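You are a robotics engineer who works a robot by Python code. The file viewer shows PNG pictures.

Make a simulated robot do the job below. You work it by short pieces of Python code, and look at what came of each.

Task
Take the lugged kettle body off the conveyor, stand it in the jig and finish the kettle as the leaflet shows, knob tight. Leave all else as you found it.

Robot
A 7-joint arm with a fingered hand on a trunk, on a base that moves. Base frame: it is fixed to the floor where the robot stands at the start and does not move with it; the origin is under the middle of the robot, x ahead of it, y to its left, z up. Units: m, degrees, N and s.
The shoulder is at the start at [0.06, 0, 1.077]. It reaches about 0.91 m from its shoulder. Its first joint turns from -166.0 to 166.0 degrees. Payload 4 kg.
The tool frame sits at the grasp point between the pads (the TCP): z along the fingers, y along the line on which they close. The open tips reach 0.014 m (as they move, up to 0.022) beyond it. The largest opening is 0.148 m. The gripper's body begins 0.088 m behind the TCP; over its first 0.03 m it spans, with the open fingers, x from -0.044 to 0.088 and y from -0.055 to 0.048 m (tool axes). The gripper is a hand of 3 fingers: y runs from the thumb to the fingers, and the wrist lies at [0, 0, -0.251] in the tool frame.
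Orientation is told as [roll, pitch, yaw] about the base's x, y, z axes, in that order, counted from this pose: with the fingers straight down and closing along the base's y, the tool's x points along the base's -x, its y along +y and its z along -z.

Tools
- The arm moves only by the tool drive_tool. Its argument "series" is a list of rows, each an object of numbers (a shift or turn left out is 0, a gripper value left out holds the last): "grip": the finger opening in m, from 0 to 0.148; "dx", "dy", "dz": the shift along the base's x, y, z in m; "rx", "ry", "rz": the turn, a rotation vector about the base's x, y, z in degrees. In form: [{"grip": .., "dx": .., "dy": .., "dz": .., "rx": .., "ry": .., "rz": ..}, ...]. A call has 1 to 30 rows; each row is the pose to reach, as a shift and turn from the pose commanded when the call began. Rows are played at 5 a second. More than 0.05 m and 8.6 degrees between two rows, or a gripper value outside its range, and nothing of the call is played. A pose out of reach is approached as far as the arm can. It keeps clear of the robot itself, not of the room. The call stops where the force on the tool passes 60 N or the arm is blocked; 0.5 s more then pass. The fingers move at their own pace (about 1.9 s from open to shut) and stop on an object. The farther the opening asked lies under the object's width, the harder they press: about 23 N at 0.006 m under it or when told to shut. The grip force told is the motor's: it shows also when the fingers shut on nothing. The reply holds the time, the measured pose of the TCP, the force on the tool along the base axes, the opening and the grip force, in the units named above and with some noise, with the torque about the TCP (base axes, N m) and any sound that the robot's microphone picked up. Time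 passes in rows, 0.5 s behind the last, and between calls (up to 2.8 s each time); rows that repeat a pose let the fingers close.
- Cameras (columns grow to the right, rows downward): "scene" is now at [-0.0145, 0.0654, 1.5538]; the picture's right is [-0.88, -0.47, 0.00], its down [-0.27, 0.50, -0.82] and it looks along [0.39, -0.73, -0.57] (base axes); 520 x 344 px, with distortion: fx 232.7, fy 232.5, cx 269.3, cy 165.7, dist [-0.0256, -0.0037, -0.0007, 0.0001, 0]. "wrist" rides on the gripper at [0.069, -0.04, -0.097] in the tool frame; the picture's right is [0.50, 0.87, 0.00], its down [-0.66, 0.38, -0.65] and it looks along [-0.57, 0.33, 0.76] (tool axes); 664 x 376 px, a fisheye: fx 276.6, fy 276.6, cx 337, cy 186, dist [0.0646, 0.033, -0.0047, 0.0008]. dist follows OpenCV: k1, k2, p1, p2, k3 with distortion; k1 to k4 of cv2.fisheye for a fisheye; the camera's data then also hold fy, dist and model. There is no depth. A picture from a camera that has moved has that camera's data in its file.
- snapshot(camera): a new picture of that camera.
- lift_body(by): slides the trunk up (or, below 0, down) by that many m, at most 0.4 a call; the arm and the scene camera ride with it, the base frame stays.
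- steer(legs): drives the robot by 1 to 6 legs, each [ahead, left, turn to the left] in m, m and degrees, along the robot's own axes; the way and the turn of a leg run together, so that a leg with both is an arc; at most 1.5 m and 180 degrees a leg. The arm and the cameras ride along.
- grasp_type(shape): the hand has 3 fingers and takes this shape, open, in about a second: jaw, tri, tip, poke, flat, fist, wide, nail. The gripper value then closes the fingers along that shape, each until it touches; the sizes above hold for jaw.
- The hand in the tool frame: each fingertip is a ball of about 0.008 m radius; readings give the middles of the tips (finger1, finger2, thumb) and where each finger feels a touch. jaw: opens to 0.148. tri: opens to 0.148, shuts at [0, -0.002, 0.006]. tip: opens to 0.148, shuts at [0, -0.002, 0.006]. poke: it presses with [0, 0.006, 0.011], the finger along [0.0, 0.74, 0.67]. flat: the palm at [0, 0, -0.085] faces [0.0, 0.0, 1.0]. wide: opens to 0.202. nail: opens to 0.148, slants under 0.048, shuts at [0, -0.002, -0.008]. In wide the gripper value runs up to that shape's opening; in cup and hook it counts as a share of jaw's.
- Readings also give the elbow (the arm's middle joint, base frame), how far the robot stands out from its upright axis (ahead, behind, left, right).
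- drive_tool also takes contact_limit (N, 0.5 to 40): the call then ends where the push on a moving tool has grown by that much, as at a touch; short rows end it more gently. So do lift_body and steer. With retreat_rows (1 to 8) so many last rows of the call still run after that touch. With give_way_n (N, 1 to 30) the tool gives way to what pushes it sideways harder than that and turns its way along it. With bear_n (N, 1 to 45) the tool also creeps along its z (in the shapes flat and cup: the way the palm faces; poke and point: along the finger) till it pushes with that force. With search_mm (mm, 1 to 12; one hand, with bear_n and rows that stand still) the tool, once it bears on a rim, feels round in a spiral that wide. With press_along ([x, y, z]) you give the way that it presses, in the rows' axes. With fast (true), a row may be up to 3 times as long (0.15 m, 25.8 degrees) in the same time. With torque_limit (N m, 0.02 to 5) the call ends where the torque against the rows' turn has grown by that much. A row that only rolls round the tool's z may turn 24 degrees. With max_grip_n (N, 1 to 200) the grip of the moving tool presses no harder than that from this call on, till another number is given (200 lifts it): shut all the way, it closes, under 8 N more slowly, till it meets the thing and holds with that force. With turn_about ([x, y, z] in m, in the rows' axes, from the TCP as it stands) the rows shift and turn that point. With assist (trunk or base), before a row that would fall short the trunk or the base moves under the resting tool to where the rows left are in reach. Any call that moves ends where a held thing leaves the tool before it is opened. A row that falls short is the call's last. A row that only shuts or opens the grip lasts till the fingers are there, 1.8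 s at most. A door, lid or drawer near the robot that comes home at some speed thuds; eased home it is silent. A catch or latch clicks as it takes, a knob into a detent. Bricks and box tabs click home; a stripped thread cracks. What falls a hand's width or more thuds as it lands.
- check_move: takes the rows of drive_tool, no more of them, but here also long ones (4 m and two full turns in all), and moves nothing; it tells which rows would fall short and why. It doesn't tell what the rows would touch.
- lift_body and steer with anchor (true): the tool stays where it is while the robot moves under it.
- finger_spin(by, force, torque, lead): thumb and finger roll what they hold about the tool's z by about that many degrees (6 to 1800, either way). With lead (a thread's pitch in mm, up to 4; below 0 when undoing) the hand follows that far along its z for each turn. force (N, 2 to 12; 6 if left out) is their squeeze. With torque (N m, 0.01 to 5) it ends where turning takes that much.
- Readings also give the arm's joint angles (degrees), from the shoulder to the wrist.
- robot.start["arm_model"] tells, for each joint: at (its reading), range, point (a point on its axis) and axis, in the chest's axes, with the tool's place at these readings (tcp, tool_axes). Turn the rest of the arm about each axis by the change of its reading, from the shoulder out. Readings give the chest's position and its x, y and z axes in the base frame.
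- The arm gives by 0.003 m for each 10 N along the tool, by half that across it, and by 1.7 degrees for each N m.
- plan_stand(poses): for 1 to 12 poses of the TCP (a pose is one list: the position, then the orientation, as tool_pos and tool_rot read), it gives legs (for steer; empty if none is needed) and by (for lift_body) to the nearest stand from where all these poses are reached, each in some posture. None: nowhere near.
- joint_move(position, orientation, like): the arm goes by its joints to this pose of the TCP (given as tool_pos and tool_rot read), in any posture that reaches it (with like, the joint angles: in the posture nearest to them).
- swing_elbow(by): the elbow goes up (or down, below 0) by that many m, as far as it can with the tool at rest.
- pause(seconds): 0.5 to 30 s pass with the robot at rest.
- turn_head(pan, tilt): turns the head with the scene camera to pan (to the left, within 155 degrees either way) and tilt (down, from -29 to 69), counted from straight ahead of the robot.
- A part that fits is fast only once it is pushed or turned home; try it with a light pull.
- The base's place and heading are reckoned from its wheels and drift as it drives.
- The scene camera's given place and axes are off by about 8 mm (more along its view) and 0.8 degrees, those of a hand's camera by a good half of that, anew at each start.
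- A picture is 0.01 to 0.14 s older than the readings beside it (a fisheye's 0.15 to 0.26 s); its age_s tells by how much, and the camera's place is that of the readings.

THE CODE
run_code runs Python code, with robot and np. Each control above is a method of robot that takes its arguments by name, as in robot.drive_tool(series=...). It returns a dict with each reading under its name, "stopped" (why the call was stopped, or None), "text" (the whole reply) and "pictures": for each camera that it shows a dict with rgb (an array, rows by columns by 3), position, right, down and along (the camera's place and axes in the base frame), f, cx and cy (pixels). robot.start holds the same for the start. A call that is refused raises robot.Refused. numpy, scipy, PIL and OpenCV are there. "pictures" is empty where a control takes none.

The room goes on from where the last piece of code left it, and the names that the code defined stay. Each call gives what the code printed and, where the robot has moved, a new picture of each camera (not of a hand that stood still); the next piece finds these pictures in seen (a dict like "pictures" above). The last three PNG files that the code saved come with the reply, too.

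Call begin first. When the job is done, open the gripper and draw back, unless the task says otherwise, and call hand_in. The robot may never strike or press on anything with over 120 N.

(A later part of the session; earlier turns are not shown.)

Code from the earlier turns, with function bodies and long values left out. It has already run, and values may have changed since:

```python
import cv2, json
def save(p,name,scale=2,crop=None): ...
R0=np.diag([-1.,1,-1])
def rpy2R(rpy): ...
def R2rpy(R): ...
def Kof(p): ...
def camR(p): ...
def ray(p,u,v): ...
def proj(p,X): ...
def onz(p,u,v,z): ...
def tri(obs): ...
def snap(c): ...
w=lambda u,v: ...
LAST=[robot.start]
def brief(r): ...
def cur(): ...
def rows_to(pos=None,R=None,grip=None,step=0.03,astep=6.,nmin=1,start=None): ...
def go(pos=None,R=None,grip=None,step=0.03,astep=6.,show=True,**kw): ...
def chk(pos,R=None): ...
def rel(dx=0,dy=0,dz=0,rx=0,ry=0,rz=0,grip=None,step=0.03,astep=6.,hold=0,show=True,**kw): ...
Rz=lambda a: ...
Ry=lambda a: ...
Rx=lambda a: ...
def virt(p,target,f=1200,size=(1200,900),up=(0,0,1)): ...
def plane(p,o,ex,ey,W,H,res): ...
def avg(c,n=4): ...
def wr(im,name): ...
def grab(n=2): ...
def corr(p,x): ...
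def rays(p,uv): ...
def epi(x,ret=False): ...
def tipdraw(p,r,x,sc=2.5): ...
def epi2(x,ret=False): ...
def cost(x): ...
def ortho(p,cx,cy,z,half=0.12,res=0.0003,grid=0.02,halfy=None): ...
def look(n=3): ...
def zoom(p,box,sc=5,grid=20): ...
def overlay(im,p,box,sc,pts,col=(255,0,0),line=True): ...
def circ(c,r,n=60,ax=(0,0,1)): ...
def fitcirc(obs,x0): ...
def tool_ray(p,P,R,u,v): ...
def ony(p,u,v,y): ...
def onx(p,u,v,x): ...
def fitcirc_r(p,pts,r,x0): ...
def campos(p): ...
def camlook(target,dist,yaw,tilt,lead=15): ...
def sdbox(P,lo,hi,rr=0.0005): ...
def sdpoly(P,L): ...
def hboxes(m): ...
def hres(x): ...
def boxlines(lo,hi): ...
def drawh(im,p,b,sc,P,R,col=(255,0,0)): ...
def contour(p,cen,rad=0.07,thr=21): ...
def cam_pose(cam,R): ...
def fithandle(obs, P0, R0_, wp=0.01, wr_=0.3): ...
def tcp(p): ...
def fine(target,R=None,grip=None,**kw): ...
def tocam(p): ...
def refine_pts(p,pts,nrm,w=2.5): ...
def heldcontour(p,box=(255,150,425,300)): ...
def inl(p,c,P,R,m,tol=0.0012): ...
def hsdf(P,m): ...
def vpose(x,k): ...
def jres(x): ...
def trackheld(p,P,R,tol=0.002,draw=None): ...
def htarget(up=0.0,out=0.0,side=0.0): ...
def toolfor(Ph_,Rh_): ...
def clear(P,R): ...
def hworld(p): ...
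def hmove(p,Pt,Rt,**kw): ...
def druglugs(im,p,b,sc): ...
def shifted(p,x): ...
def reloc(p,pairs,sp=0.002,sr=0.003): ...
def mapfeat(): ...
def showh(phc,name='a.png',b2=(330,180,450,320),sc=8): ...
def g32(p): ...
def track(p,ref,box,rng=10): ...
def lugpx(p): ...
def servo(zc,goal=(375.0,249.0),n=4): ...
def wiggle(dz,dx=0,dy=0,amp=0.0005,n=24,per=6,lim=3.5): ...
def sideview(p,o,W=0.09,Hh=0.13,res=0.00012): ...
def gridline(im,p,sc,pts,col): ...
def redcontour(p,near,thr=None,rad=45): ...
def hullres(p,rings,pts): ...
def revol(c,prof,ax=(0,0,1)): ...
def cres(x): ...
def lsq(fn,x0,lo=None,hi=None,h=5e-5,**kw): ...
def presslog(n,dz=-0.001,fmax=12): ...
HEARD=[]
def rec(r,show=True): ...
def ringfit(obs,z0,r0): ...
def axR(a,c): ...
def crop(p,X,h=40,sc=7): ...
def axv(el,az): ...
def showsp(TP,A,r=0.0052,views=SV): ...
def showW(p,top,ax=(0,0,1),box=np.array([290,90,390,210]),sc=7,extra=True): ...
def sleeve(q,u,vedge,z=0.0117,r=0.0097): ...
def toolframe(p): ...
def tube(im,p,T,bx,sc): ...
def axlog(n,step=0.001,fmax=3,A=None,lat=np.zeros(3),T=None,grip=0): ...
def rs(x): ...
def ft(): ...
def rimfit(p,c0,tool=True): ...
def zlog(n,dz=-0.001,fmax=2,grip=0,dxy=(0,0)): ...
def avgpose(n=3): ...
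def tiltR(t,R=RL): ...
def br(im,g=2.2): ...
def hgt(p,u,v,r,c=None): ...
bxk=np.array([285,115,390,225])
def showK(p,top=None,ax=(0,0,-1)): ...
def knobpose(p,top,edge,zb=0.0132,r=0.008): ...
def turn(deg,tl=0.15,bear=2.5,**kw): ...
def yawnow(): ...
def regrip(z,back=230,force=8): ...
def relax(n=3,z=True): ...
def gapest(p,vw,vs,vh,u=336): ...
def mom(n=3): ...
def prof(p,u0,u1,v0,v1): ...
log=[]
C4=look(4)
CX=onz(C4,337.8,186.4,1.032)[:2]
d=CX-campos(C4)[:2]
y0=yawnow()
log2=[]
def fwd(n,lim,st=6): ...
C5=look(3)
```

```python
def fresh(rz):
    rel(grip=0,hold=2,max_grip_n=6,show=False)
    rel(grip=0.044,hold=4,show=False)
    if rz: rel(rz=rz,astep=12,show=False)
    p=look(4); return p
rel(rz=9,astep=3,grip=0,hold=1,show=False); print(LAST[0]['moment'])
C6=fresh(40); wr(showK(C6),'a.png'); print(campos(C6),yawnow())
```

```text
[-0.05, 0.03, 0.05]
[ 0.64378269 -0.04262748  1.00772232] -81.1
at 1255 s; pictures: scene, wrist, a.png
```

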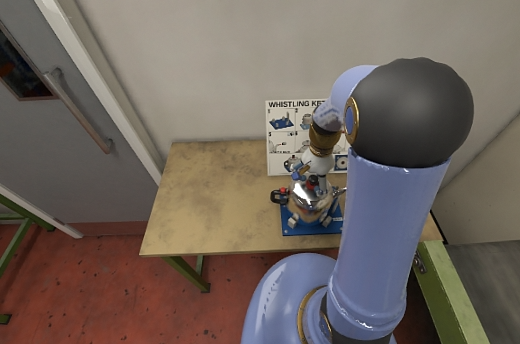

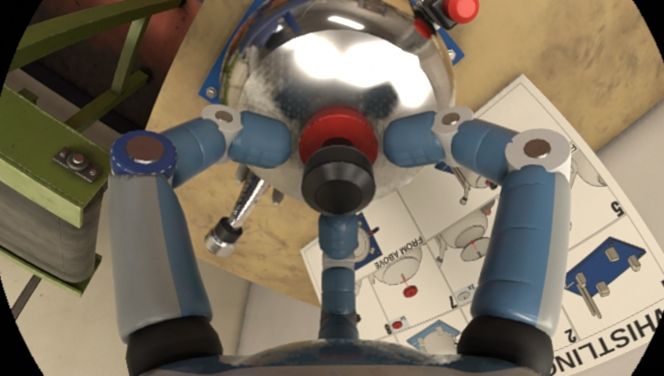

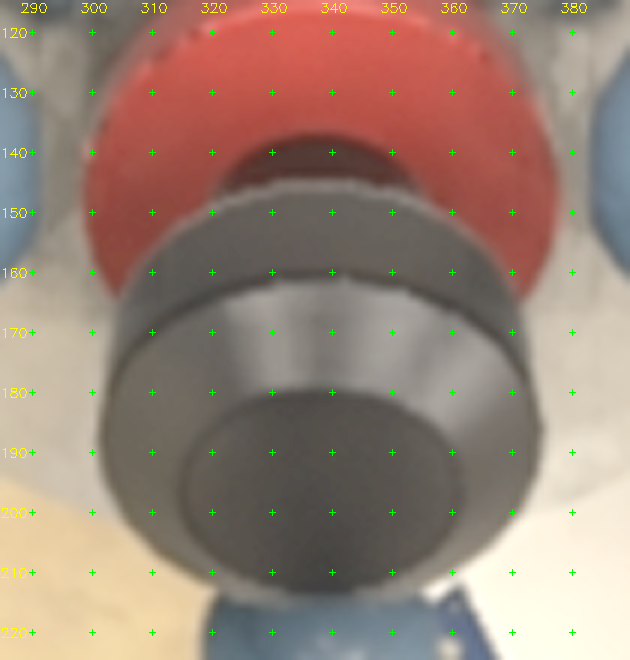

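```python
CX=onz(C6,338.3,196.8,1.032)[:2]; print(CX)
fine([CX[0],CX[1],1.0125],Rz(yawnow())@R0,hold=1,show=False)
rel(grip=0,hold=8,max_grip_n=8)
rel(grip=0,hold=6,max_grip_n=200,bear_n=3,show=False)
y0=yawnow(); log3=[]
for k in range(6):
    r=rel(rz=6,astep=3,grip=0,bear_n=3,show=False)
    r2=rec(robot.pause(seconds=0.5),False)
    log3.append((round(r['tool_rot'][2]-y0,1),r['moment'][2],r2['moment'][2])); print(log3[-1],r2['tool_pos'][2],r2['mean force'],r['grasp_force'],r['stopped'] or '')
ft()
```

```text
[ 0.64376348 -0.04133273]
tool_pos: [0.644, -0.0411, 1.0126] | tool_rot: [-0.2, -0.2, -81.1] | force: [1.8, -0.9, -0.1] | mean force: [0.64, 0.11, -0.01] | moment: [0.03, -0.01, -0.02] | finger_gap: 0.0268 | grasp_force: 6.0 | touch: [[0.0142, 0.007, -0.0077], [-0.0124, 0.0073, -0.0082], [0.0011, -0.0158, -0.0097]] | joint angles: [-10.9, 14.5, -16.0, 122.1, 5.3, 44.2, -17.2] | joints allow a turn about the tool's z of: [240.0, -170.0]
(5.6, -0.14, -0.15) 1.0097 [0.15, 0.21, 3.41] 23.1 
(11.5, -0.24, -0.22) 1.0097 [-0.54, 2.52, 3.68] 23.0 
(17.4, -0.32, -0.29) 1.0102 [-2.18, 1.9, 3.8] 23.0 
(23.3, -0.3, -0.31) 1.0102 [-2.3, 1.29, 3.74] 23.1 
(29.3, -0.29, -0.31) 1.0102 [-2.38, 0.13, 3.68] 22.6 
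(35.3, -0.27, -0.26) 1.0103 [-1.99, 2.02, 3.59] 23.0 
['fingertips: [[0.0172, 0.0092, -0.0095], [-0.015, 0.0093, -0.0088], [-0.0004, -0.0207, -0.0108]]', 'touch: [[0.0152, 0.0061, -0.0088], [-0.0099, 0.0068, -0.0094], [0.0004, -0.0168, -0.011]]']
at 1268 s; pictures: scene, wrist
```

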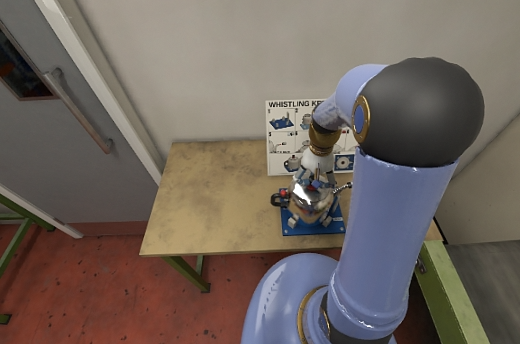

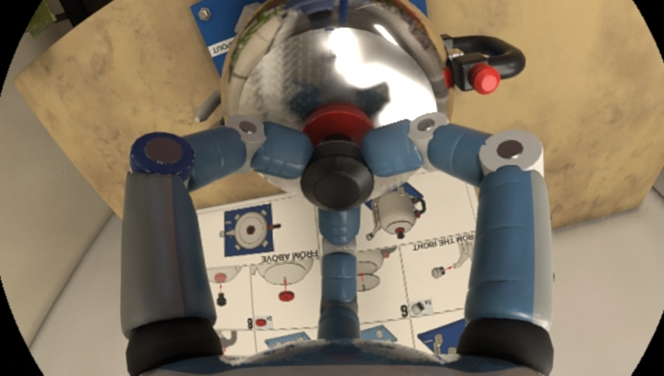

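```python
rel(rz=-10,astep=3,grip=0,hold=1,show=False); print(LAST[0]['moment'])
C7=fresh(25); print(campos(C7),yawnow())
def knobtop(p,guess):
    # centre of the knob's top face by fitting the head's outline
    im=cv2.GaussianBlur(p['rgb'].astype(np.float32).mean(2),(0,0),0.8)
    from scipy.ndimage import map_coordinates as mc
    best=None
    for dx in np.arange(-0.004,0.0041,0.00025):
        for dy in np.arange(-0.004,0.0041,0.00025):
            c=np.array([guess[0]+dx,guess[1]+dy,1.0275])
            a=proj(p,circ(c,0.0143,48)); b=proj(p,circ(c,0.0153,48)); m=a[:,1]>a[:,1].mean()-8
            s=np.minimum(mc(im,[b[m,1],b[m,0]],order=1)-mc(im,[a[m,1],a[m,0]],order=1),40).sum()
            if best is None or s>best[0]: best=(s,c)
    return best[1]
c=knobtop(C7,CX); print(c)
im=showK(C7); overlay(im,C7,bxk,6,circ(c,0.0148,48)); wr(im,'a.png')
```

```text
[0.07, 0.02, 0.04]
[ 0.64327151 -0.04033165  1.00985633] -30.4
[ 0.64226348 -0.03908273  1.0275    ]
at 1274 s; pictures: scene, wrist, a.png
```

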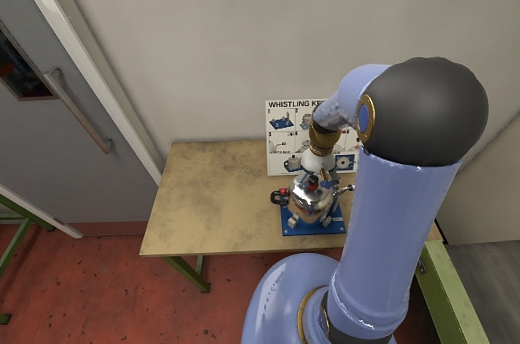

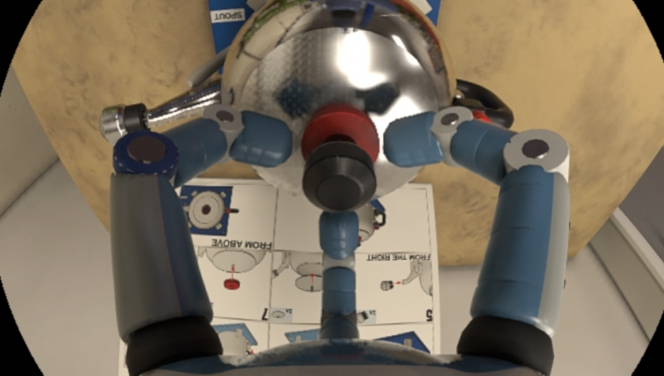

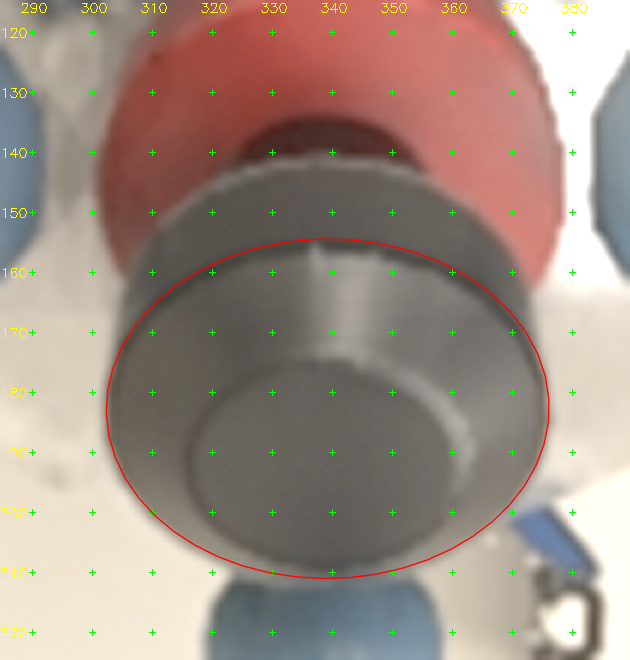

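```python
fine([c[0]+0.0005,c[1],1.0128],Rz(yawnow())@R0,hold=1,show=False)
rel(grip=0,hold=8,max_grip_n=8)
rel(grip=0,hold=6,max_grip_n=200,bear_n=3,show=False)
y0=yawnow(); log4=[]
def fwd2(n,lim1,lim2,st=6):
    for k in range(n):
        r=rel(rz=-st,astep=3,grip=0,bear_n=3,show=False)
        r2=rec(robot.pause(seconds=0.5),False)
        log4.append((round((r['tool_rot'][2]-y0+0)%-360,1),r['moment'][2],r2['moment'][2])); print(log4[-1],r2['tool_pos'][2],r2['mean force'],r['finger_gap'],r['grasp_force'],r['stopped'] or '')
        m=np.mean([x[1:] for x in log4[-2:]],0)
        if r['stopped'] or m[0]>lim1 or m[1]>lim2: break
fwd2(12,0.42,0.35)
ft(); print(HEARD)
```

```text
tool_pos: [0.6435, -0.0391, 1.0126] | tool_rot: [-0.2, -0.2, -30.3] | force: [-0.4, 0.9, -0.6] | mean force: [0.2, 0.35, 0.17] | moment: [-0.02, -0.01, -0.05] | finger_gap: 0.0261 | grasp_force: 5.8 | touch: [[0.0134, 0.0075, -0.0084], [-0.0106, 0.0059, -0.0086], [0.0017, -0.0168, -0.0081]] | joint angles: [-2.7, 13.7, -6.5, 122.4, 1.9, 43.7, -64.6] | joints allow a turn about the tool's z of: [290.0, -120.0]
(-5.5, 0.16, 0.16) 1.0116 [2.48, -0.97, 3.41] 0.0254 23.2 
(-11.2, 0.35, 0.26) 1.0119 [2.75, -2.11, 3.87] 0.0253 22.5 
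(-17.5, 0.31, 0.34) 1.0121 [2.89, -2.56, 3.7] 0.0252 22.7 
(-23.4, 0.32, 0.34) 1.0109 [2.63, -2.34, 3.26] 0.0251 23.0 
(-29.1, 0.39, 0.33) 1.0109 [2.34, -2.68, 3.94] 0.0251 23.5 
(-35.3, 0.38, 0.32) 1.0108 [2.09, -2.4, 3.69] 0.0251 23.6 
(-41.0, 0.4, 0.34) 1.0108 [2.43, -2.32, 3.0] 0.0251 23.0 
(-47.1, 0.39, 0.32) 1.0108 [2.75, -1.16, 3.51] 0.0251 23.1 
(-53.4, 0.41, 0.28) 1.0107 [2.62, -2.09, 3.27] 0.0251 22.8 
(-59.2, 0.38, 0.28) 1.0108 [2.69, -2.93, 3.45] 0.0253 22.6 
(-65.3, 0.38, 0.3) 1.0109 [0.72, -3.24, 3.79] 0.0253 23.1 
(-71.5, 0.43, 0.32) 1.0109 [1.99, -2.75, 4.04] 0.0253 22.8 
['fingertips: [[0.0164, 0.0098, -0.0091], [-0.014, 0.009, -0.0084], [0.0003, -0.0208, -0.0103]]', 'touch: [[0.013, 0.0075, -0.009], [-0.0112, 0.006, -0.0095], [0.0018, -0.0167, -0.0106]]']
[(645.3, ['heard: snap']), (737.0, ['heard: snap'])]
at 1294 s; pictures: scene, wrist
```

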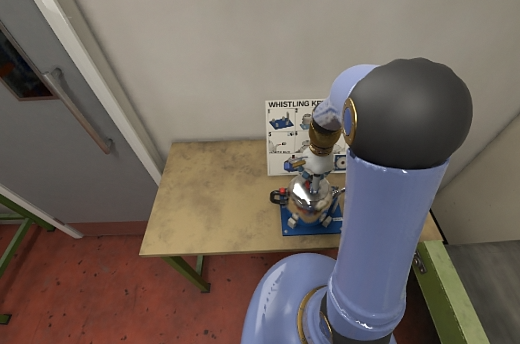

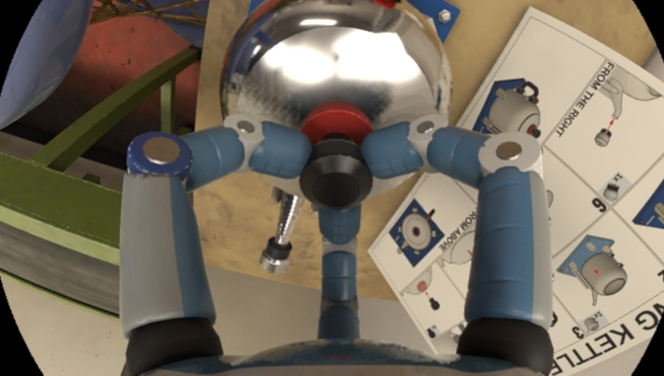

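```python
r=rel(rz=8,astep=3,grip=0,hold=1,show=False); print(r['moment'],r['force'])
rel(grip=0,hold=3,max_grip_n=6,show=False)
rel(grip=0.046,hold=5)
rel(dz=0.06,step=0.012,contact_limit=3)
go([0.642,-0.04,1.09],Rz(-30)@R0,astep=8,show=False)
rec(robot.grasp_type(shape='jaw'),False)
E1=look(5)
wr(ortho(E1,0.642,-0.05,0.95,0.11,0.0003,0.02,0.16),'a.png')
```

```text
[-0.04, 0.05, 0.11] [2.2, -1.2, 3.9]
tool_pos: [0.6426, -0.0398, 1.0125] | tool_rot: [0.1, 0.0, -94.3] | force: [1.0, 0.0, 0.4] | mean force: [0.12, -0.12, 0.36] | moment: [0.02, 0.02, -0.01] | finger_gap: 0.0476 | grasp_force: 0.1 | joint angles: [-11.1, 14.5, -16.1, 122.2, 5.7, 43.9, -4.1] | joints allow a turn about the tool's z of: [230.0, -180.0]
tool_pos: [0.6431, -0.039, 1.0692] | tool_rot: [0.1, 0.0, -94.3] | force: [0.4, 0.2, -1.0] | moment: [0.02, 0.01, -0.01] | finger_gap: 0.0476 | grasp_force: 0.1 | joint angles: [-11.9, 8.3, -16.5, 118.1, 2.9, 53.9, -1.6] | joints allow a turn about the tool's z of: [180.0, -170.0]
at 1306 s; pictures: scene, wrist, a.png
```

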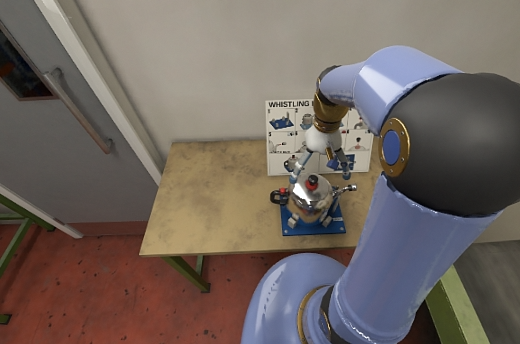

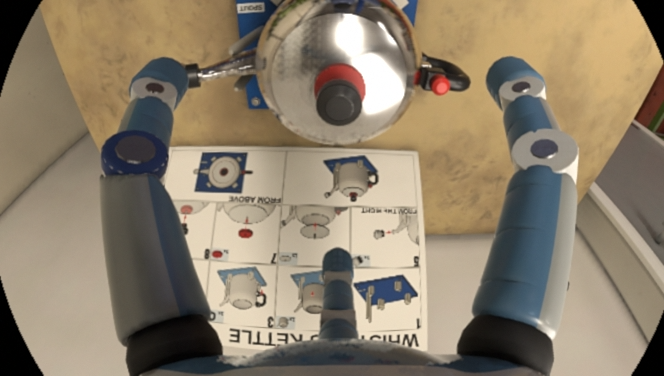

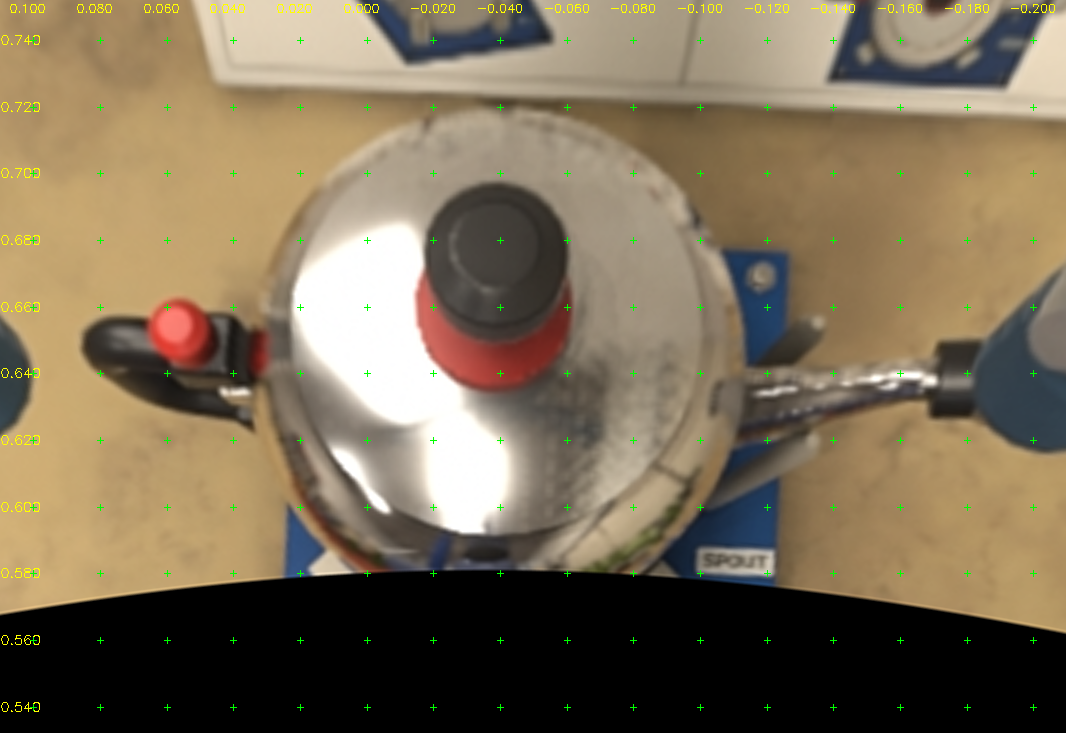

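```python
go([0.62,0.10,1.10],Rz(-90)@R0,astep=8,show=False)
Ra=axR([0.25,-0.5,-0.83],[-0.5,1,0])
chk([0.60,0.17,0.97],Ra)
go([0.60,0.17,1.0],Ra,astep=8,contact_limit=4)
E2=look(5)
go([0.62,0.10,1.12],Rz(-90)@R0,astep=8,show=False)
go([0.62,-0.22,1.12],Rz(0)@R0,astep=8,show=False)
Rb=axR([0.25,0.5,-0.83],[-0.5,-1,0])
chk([0.60,-0.27,1.0],Rb)
go([0.60,-0.27,1.02],Rb,astep=8,contact_limit=4)
E3=look(5)
wr(zoom(E2,np.array([190,0,490,280]),3,0)[::-1,::-1].copy(),'a.png')
wr(zoom(E3,np.array([190,0,490,280]),3,0)[::-1,::-1].copy(),'b.png')
```

```text
every row is in reach
fingertips at the last pose, as now bent (base frame): [[0.65, 0.229, 0.941], [0.632, 0.106, 1.009], [0.523, 0.165, 0.941]]
tool_pos: [0.5985, 0.1709, 0.9989] | tool_rot: [18.7, -28.8, -98.2] | force: [-0.4, -0.3, 0.4] | moment: [0.0, 0.02, -0.01] | finger_gap: 0.1475 | grasp_force: 0.1 | joint angles: [-50.1, 25.8, 0.3, 116.2, -36.7, 58.9, 79.2] | joints allow a turn about the tool's z of: [180.0, -270.0]
every row is in reach
fingertips at the last pose, as now bent (base frame): [[0.523, -0.267, 0.972], [0.632, -0.208, 1.04], [0.65, -0.331, 0.972]]
tool_pos: [0.5988, -0.2709, 1.0199] | tool_rot: [18.5, -28.7, 28.5] | force: [0.2, -0.5, 0.4] | moment: [0.01, 0.04, 0.0] | finger_gap: 0.1475 | grasp_force: 0.1 | joint angles: [91.7, 39.7, 48.8, 103.9, 3.1, 60.4, -172.0] | joints allow a turn about the tool's z of: [360.0, -60.0]
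at 1324 s; pictures: scene, wrist, a.png, b.png
```

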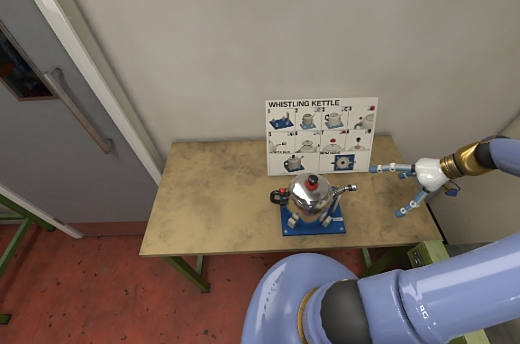

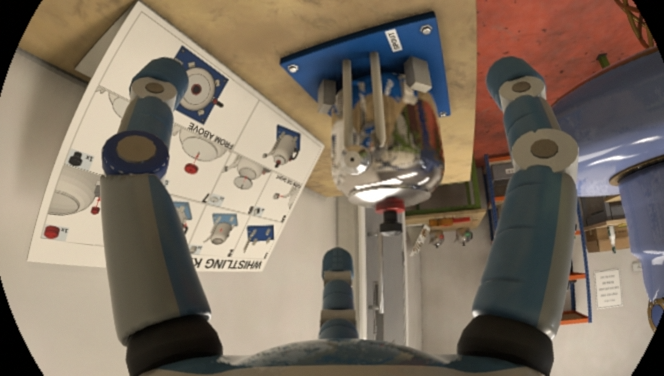

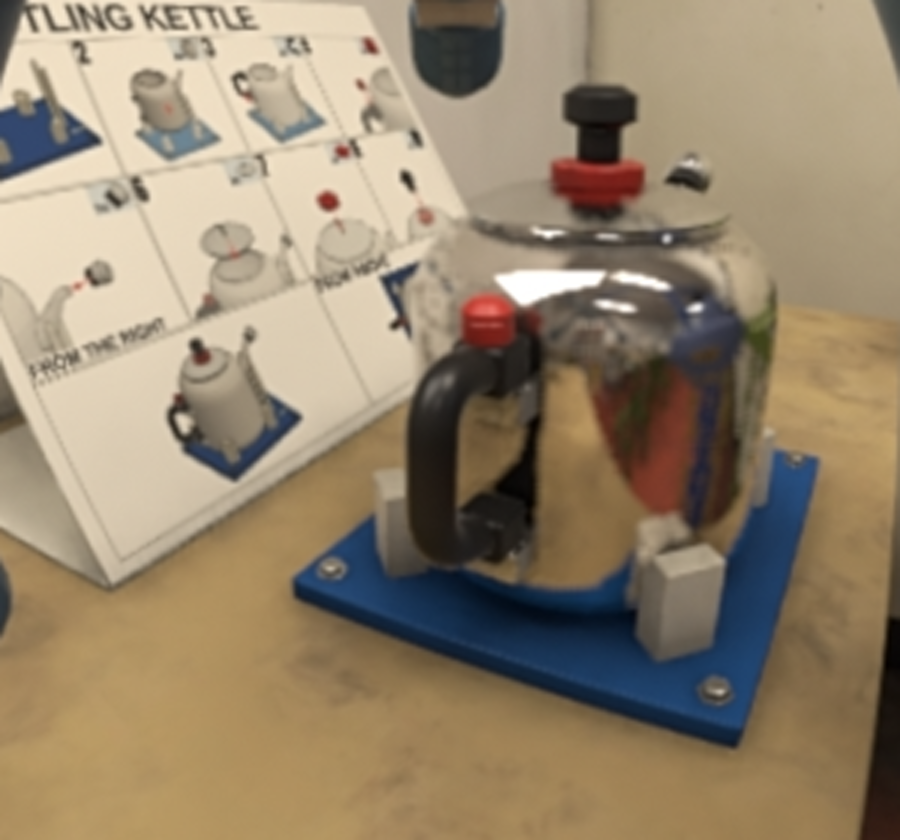

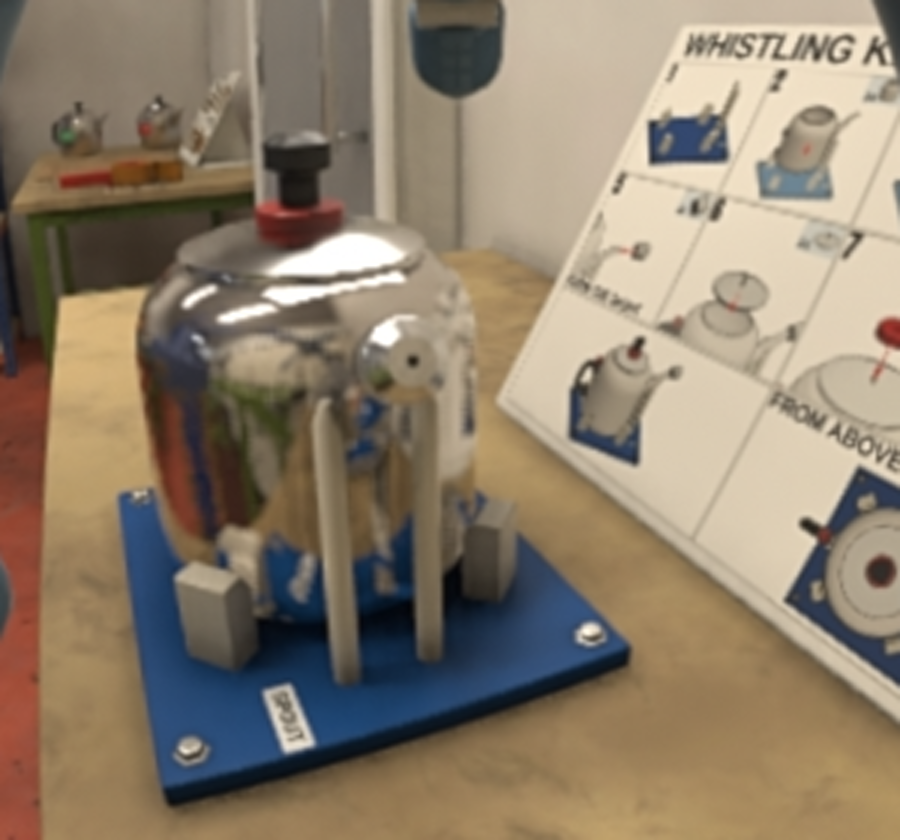

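```python
go([0.60,-0.27,1.13],Rz(-30)@R0,astep=8,show=False)
r=rec(robot.steer(legs=[[-0.12,0.02,0]]))
rec(robot.turn_head(pan=-5,tilt=45),False); s1=avg('scene',4)
rec(robot.turn_head(pan=-120,tilt=35),False); s2=avg('scene',4)
rec(robot.turn_head(pan=-5,tilt=45),False)
wr(np.vstack([zoom(s1,np.array([130,60,430,290]),3,0),cv2.resize(s2['rgb'],(900,595))]),'a.png'); print(HEARD)
```

```text
tool_pos: [0.4843, -0.2508, 1.1299] | tool_rot: [-0.1, -0.1, -29.9] | force: [0.2, 0.1, 0.3] | moment: [0.01, 0.03, 0.0] | finger_gap: 0.1475 | grasp_force: 0.1 | joint angles: [70.4, 13.2, 37.8, 102.7, -8.9, 67.0, -89.7]
[(645.3, ['heard: snap']), (737.0, ['heard: snap'])]
at 1334 s; pictures: scene, wrist, a.png
```

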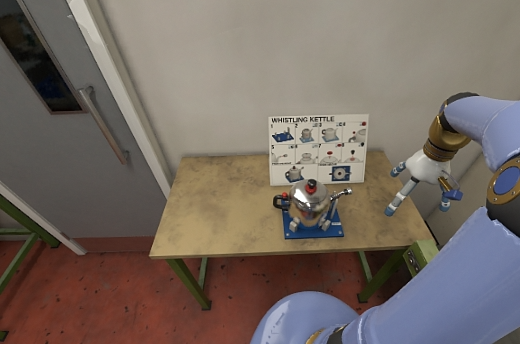

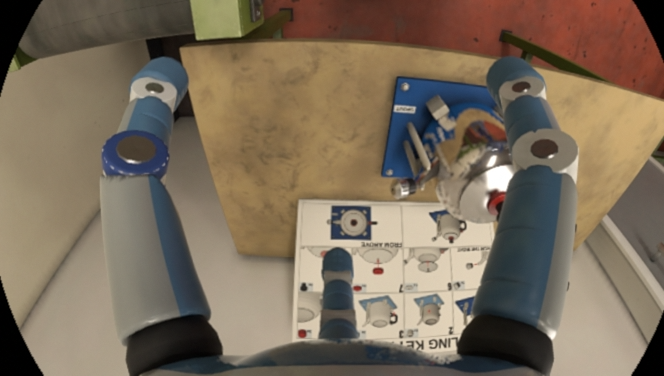

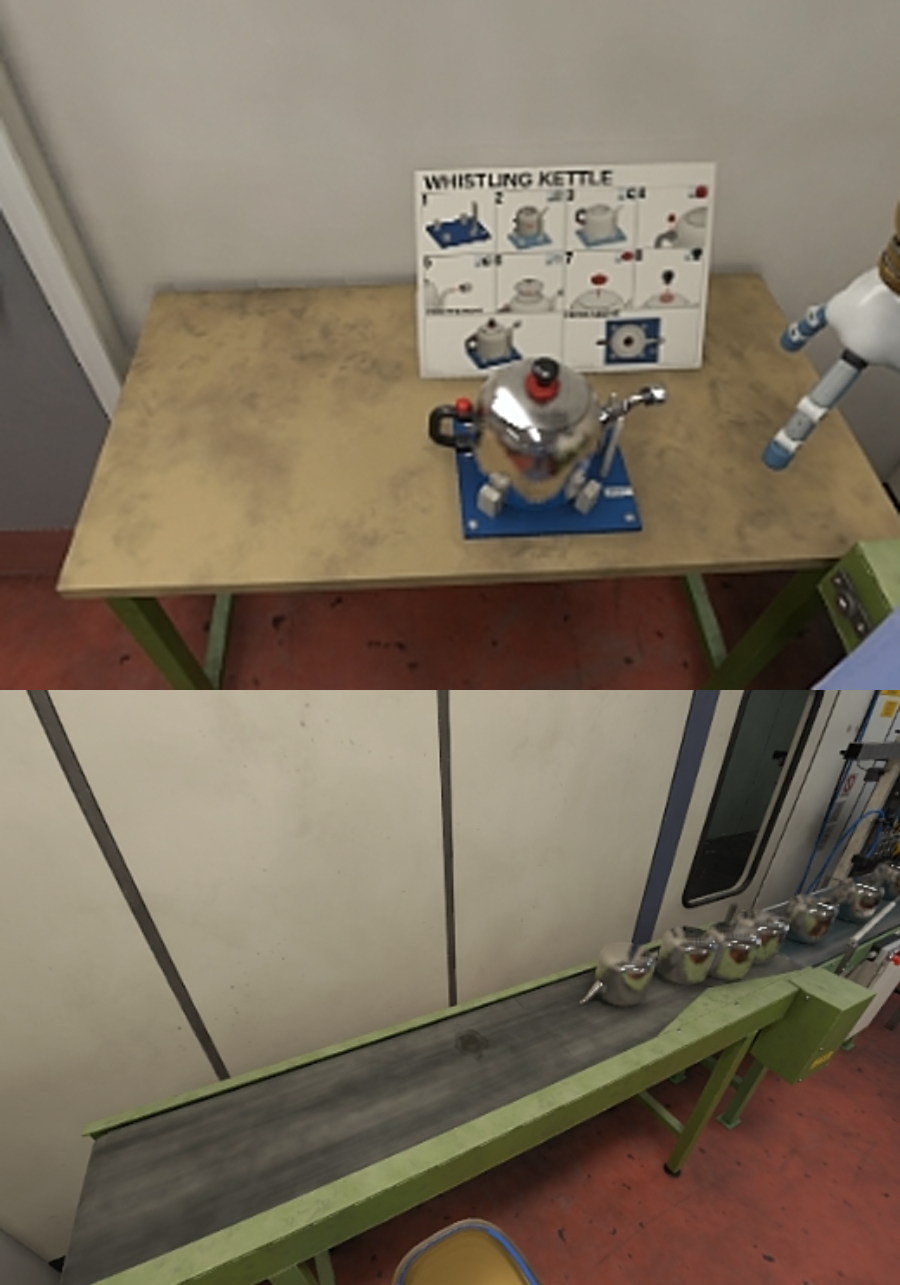

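Request:
hand_in()

```text
Handed in.
```

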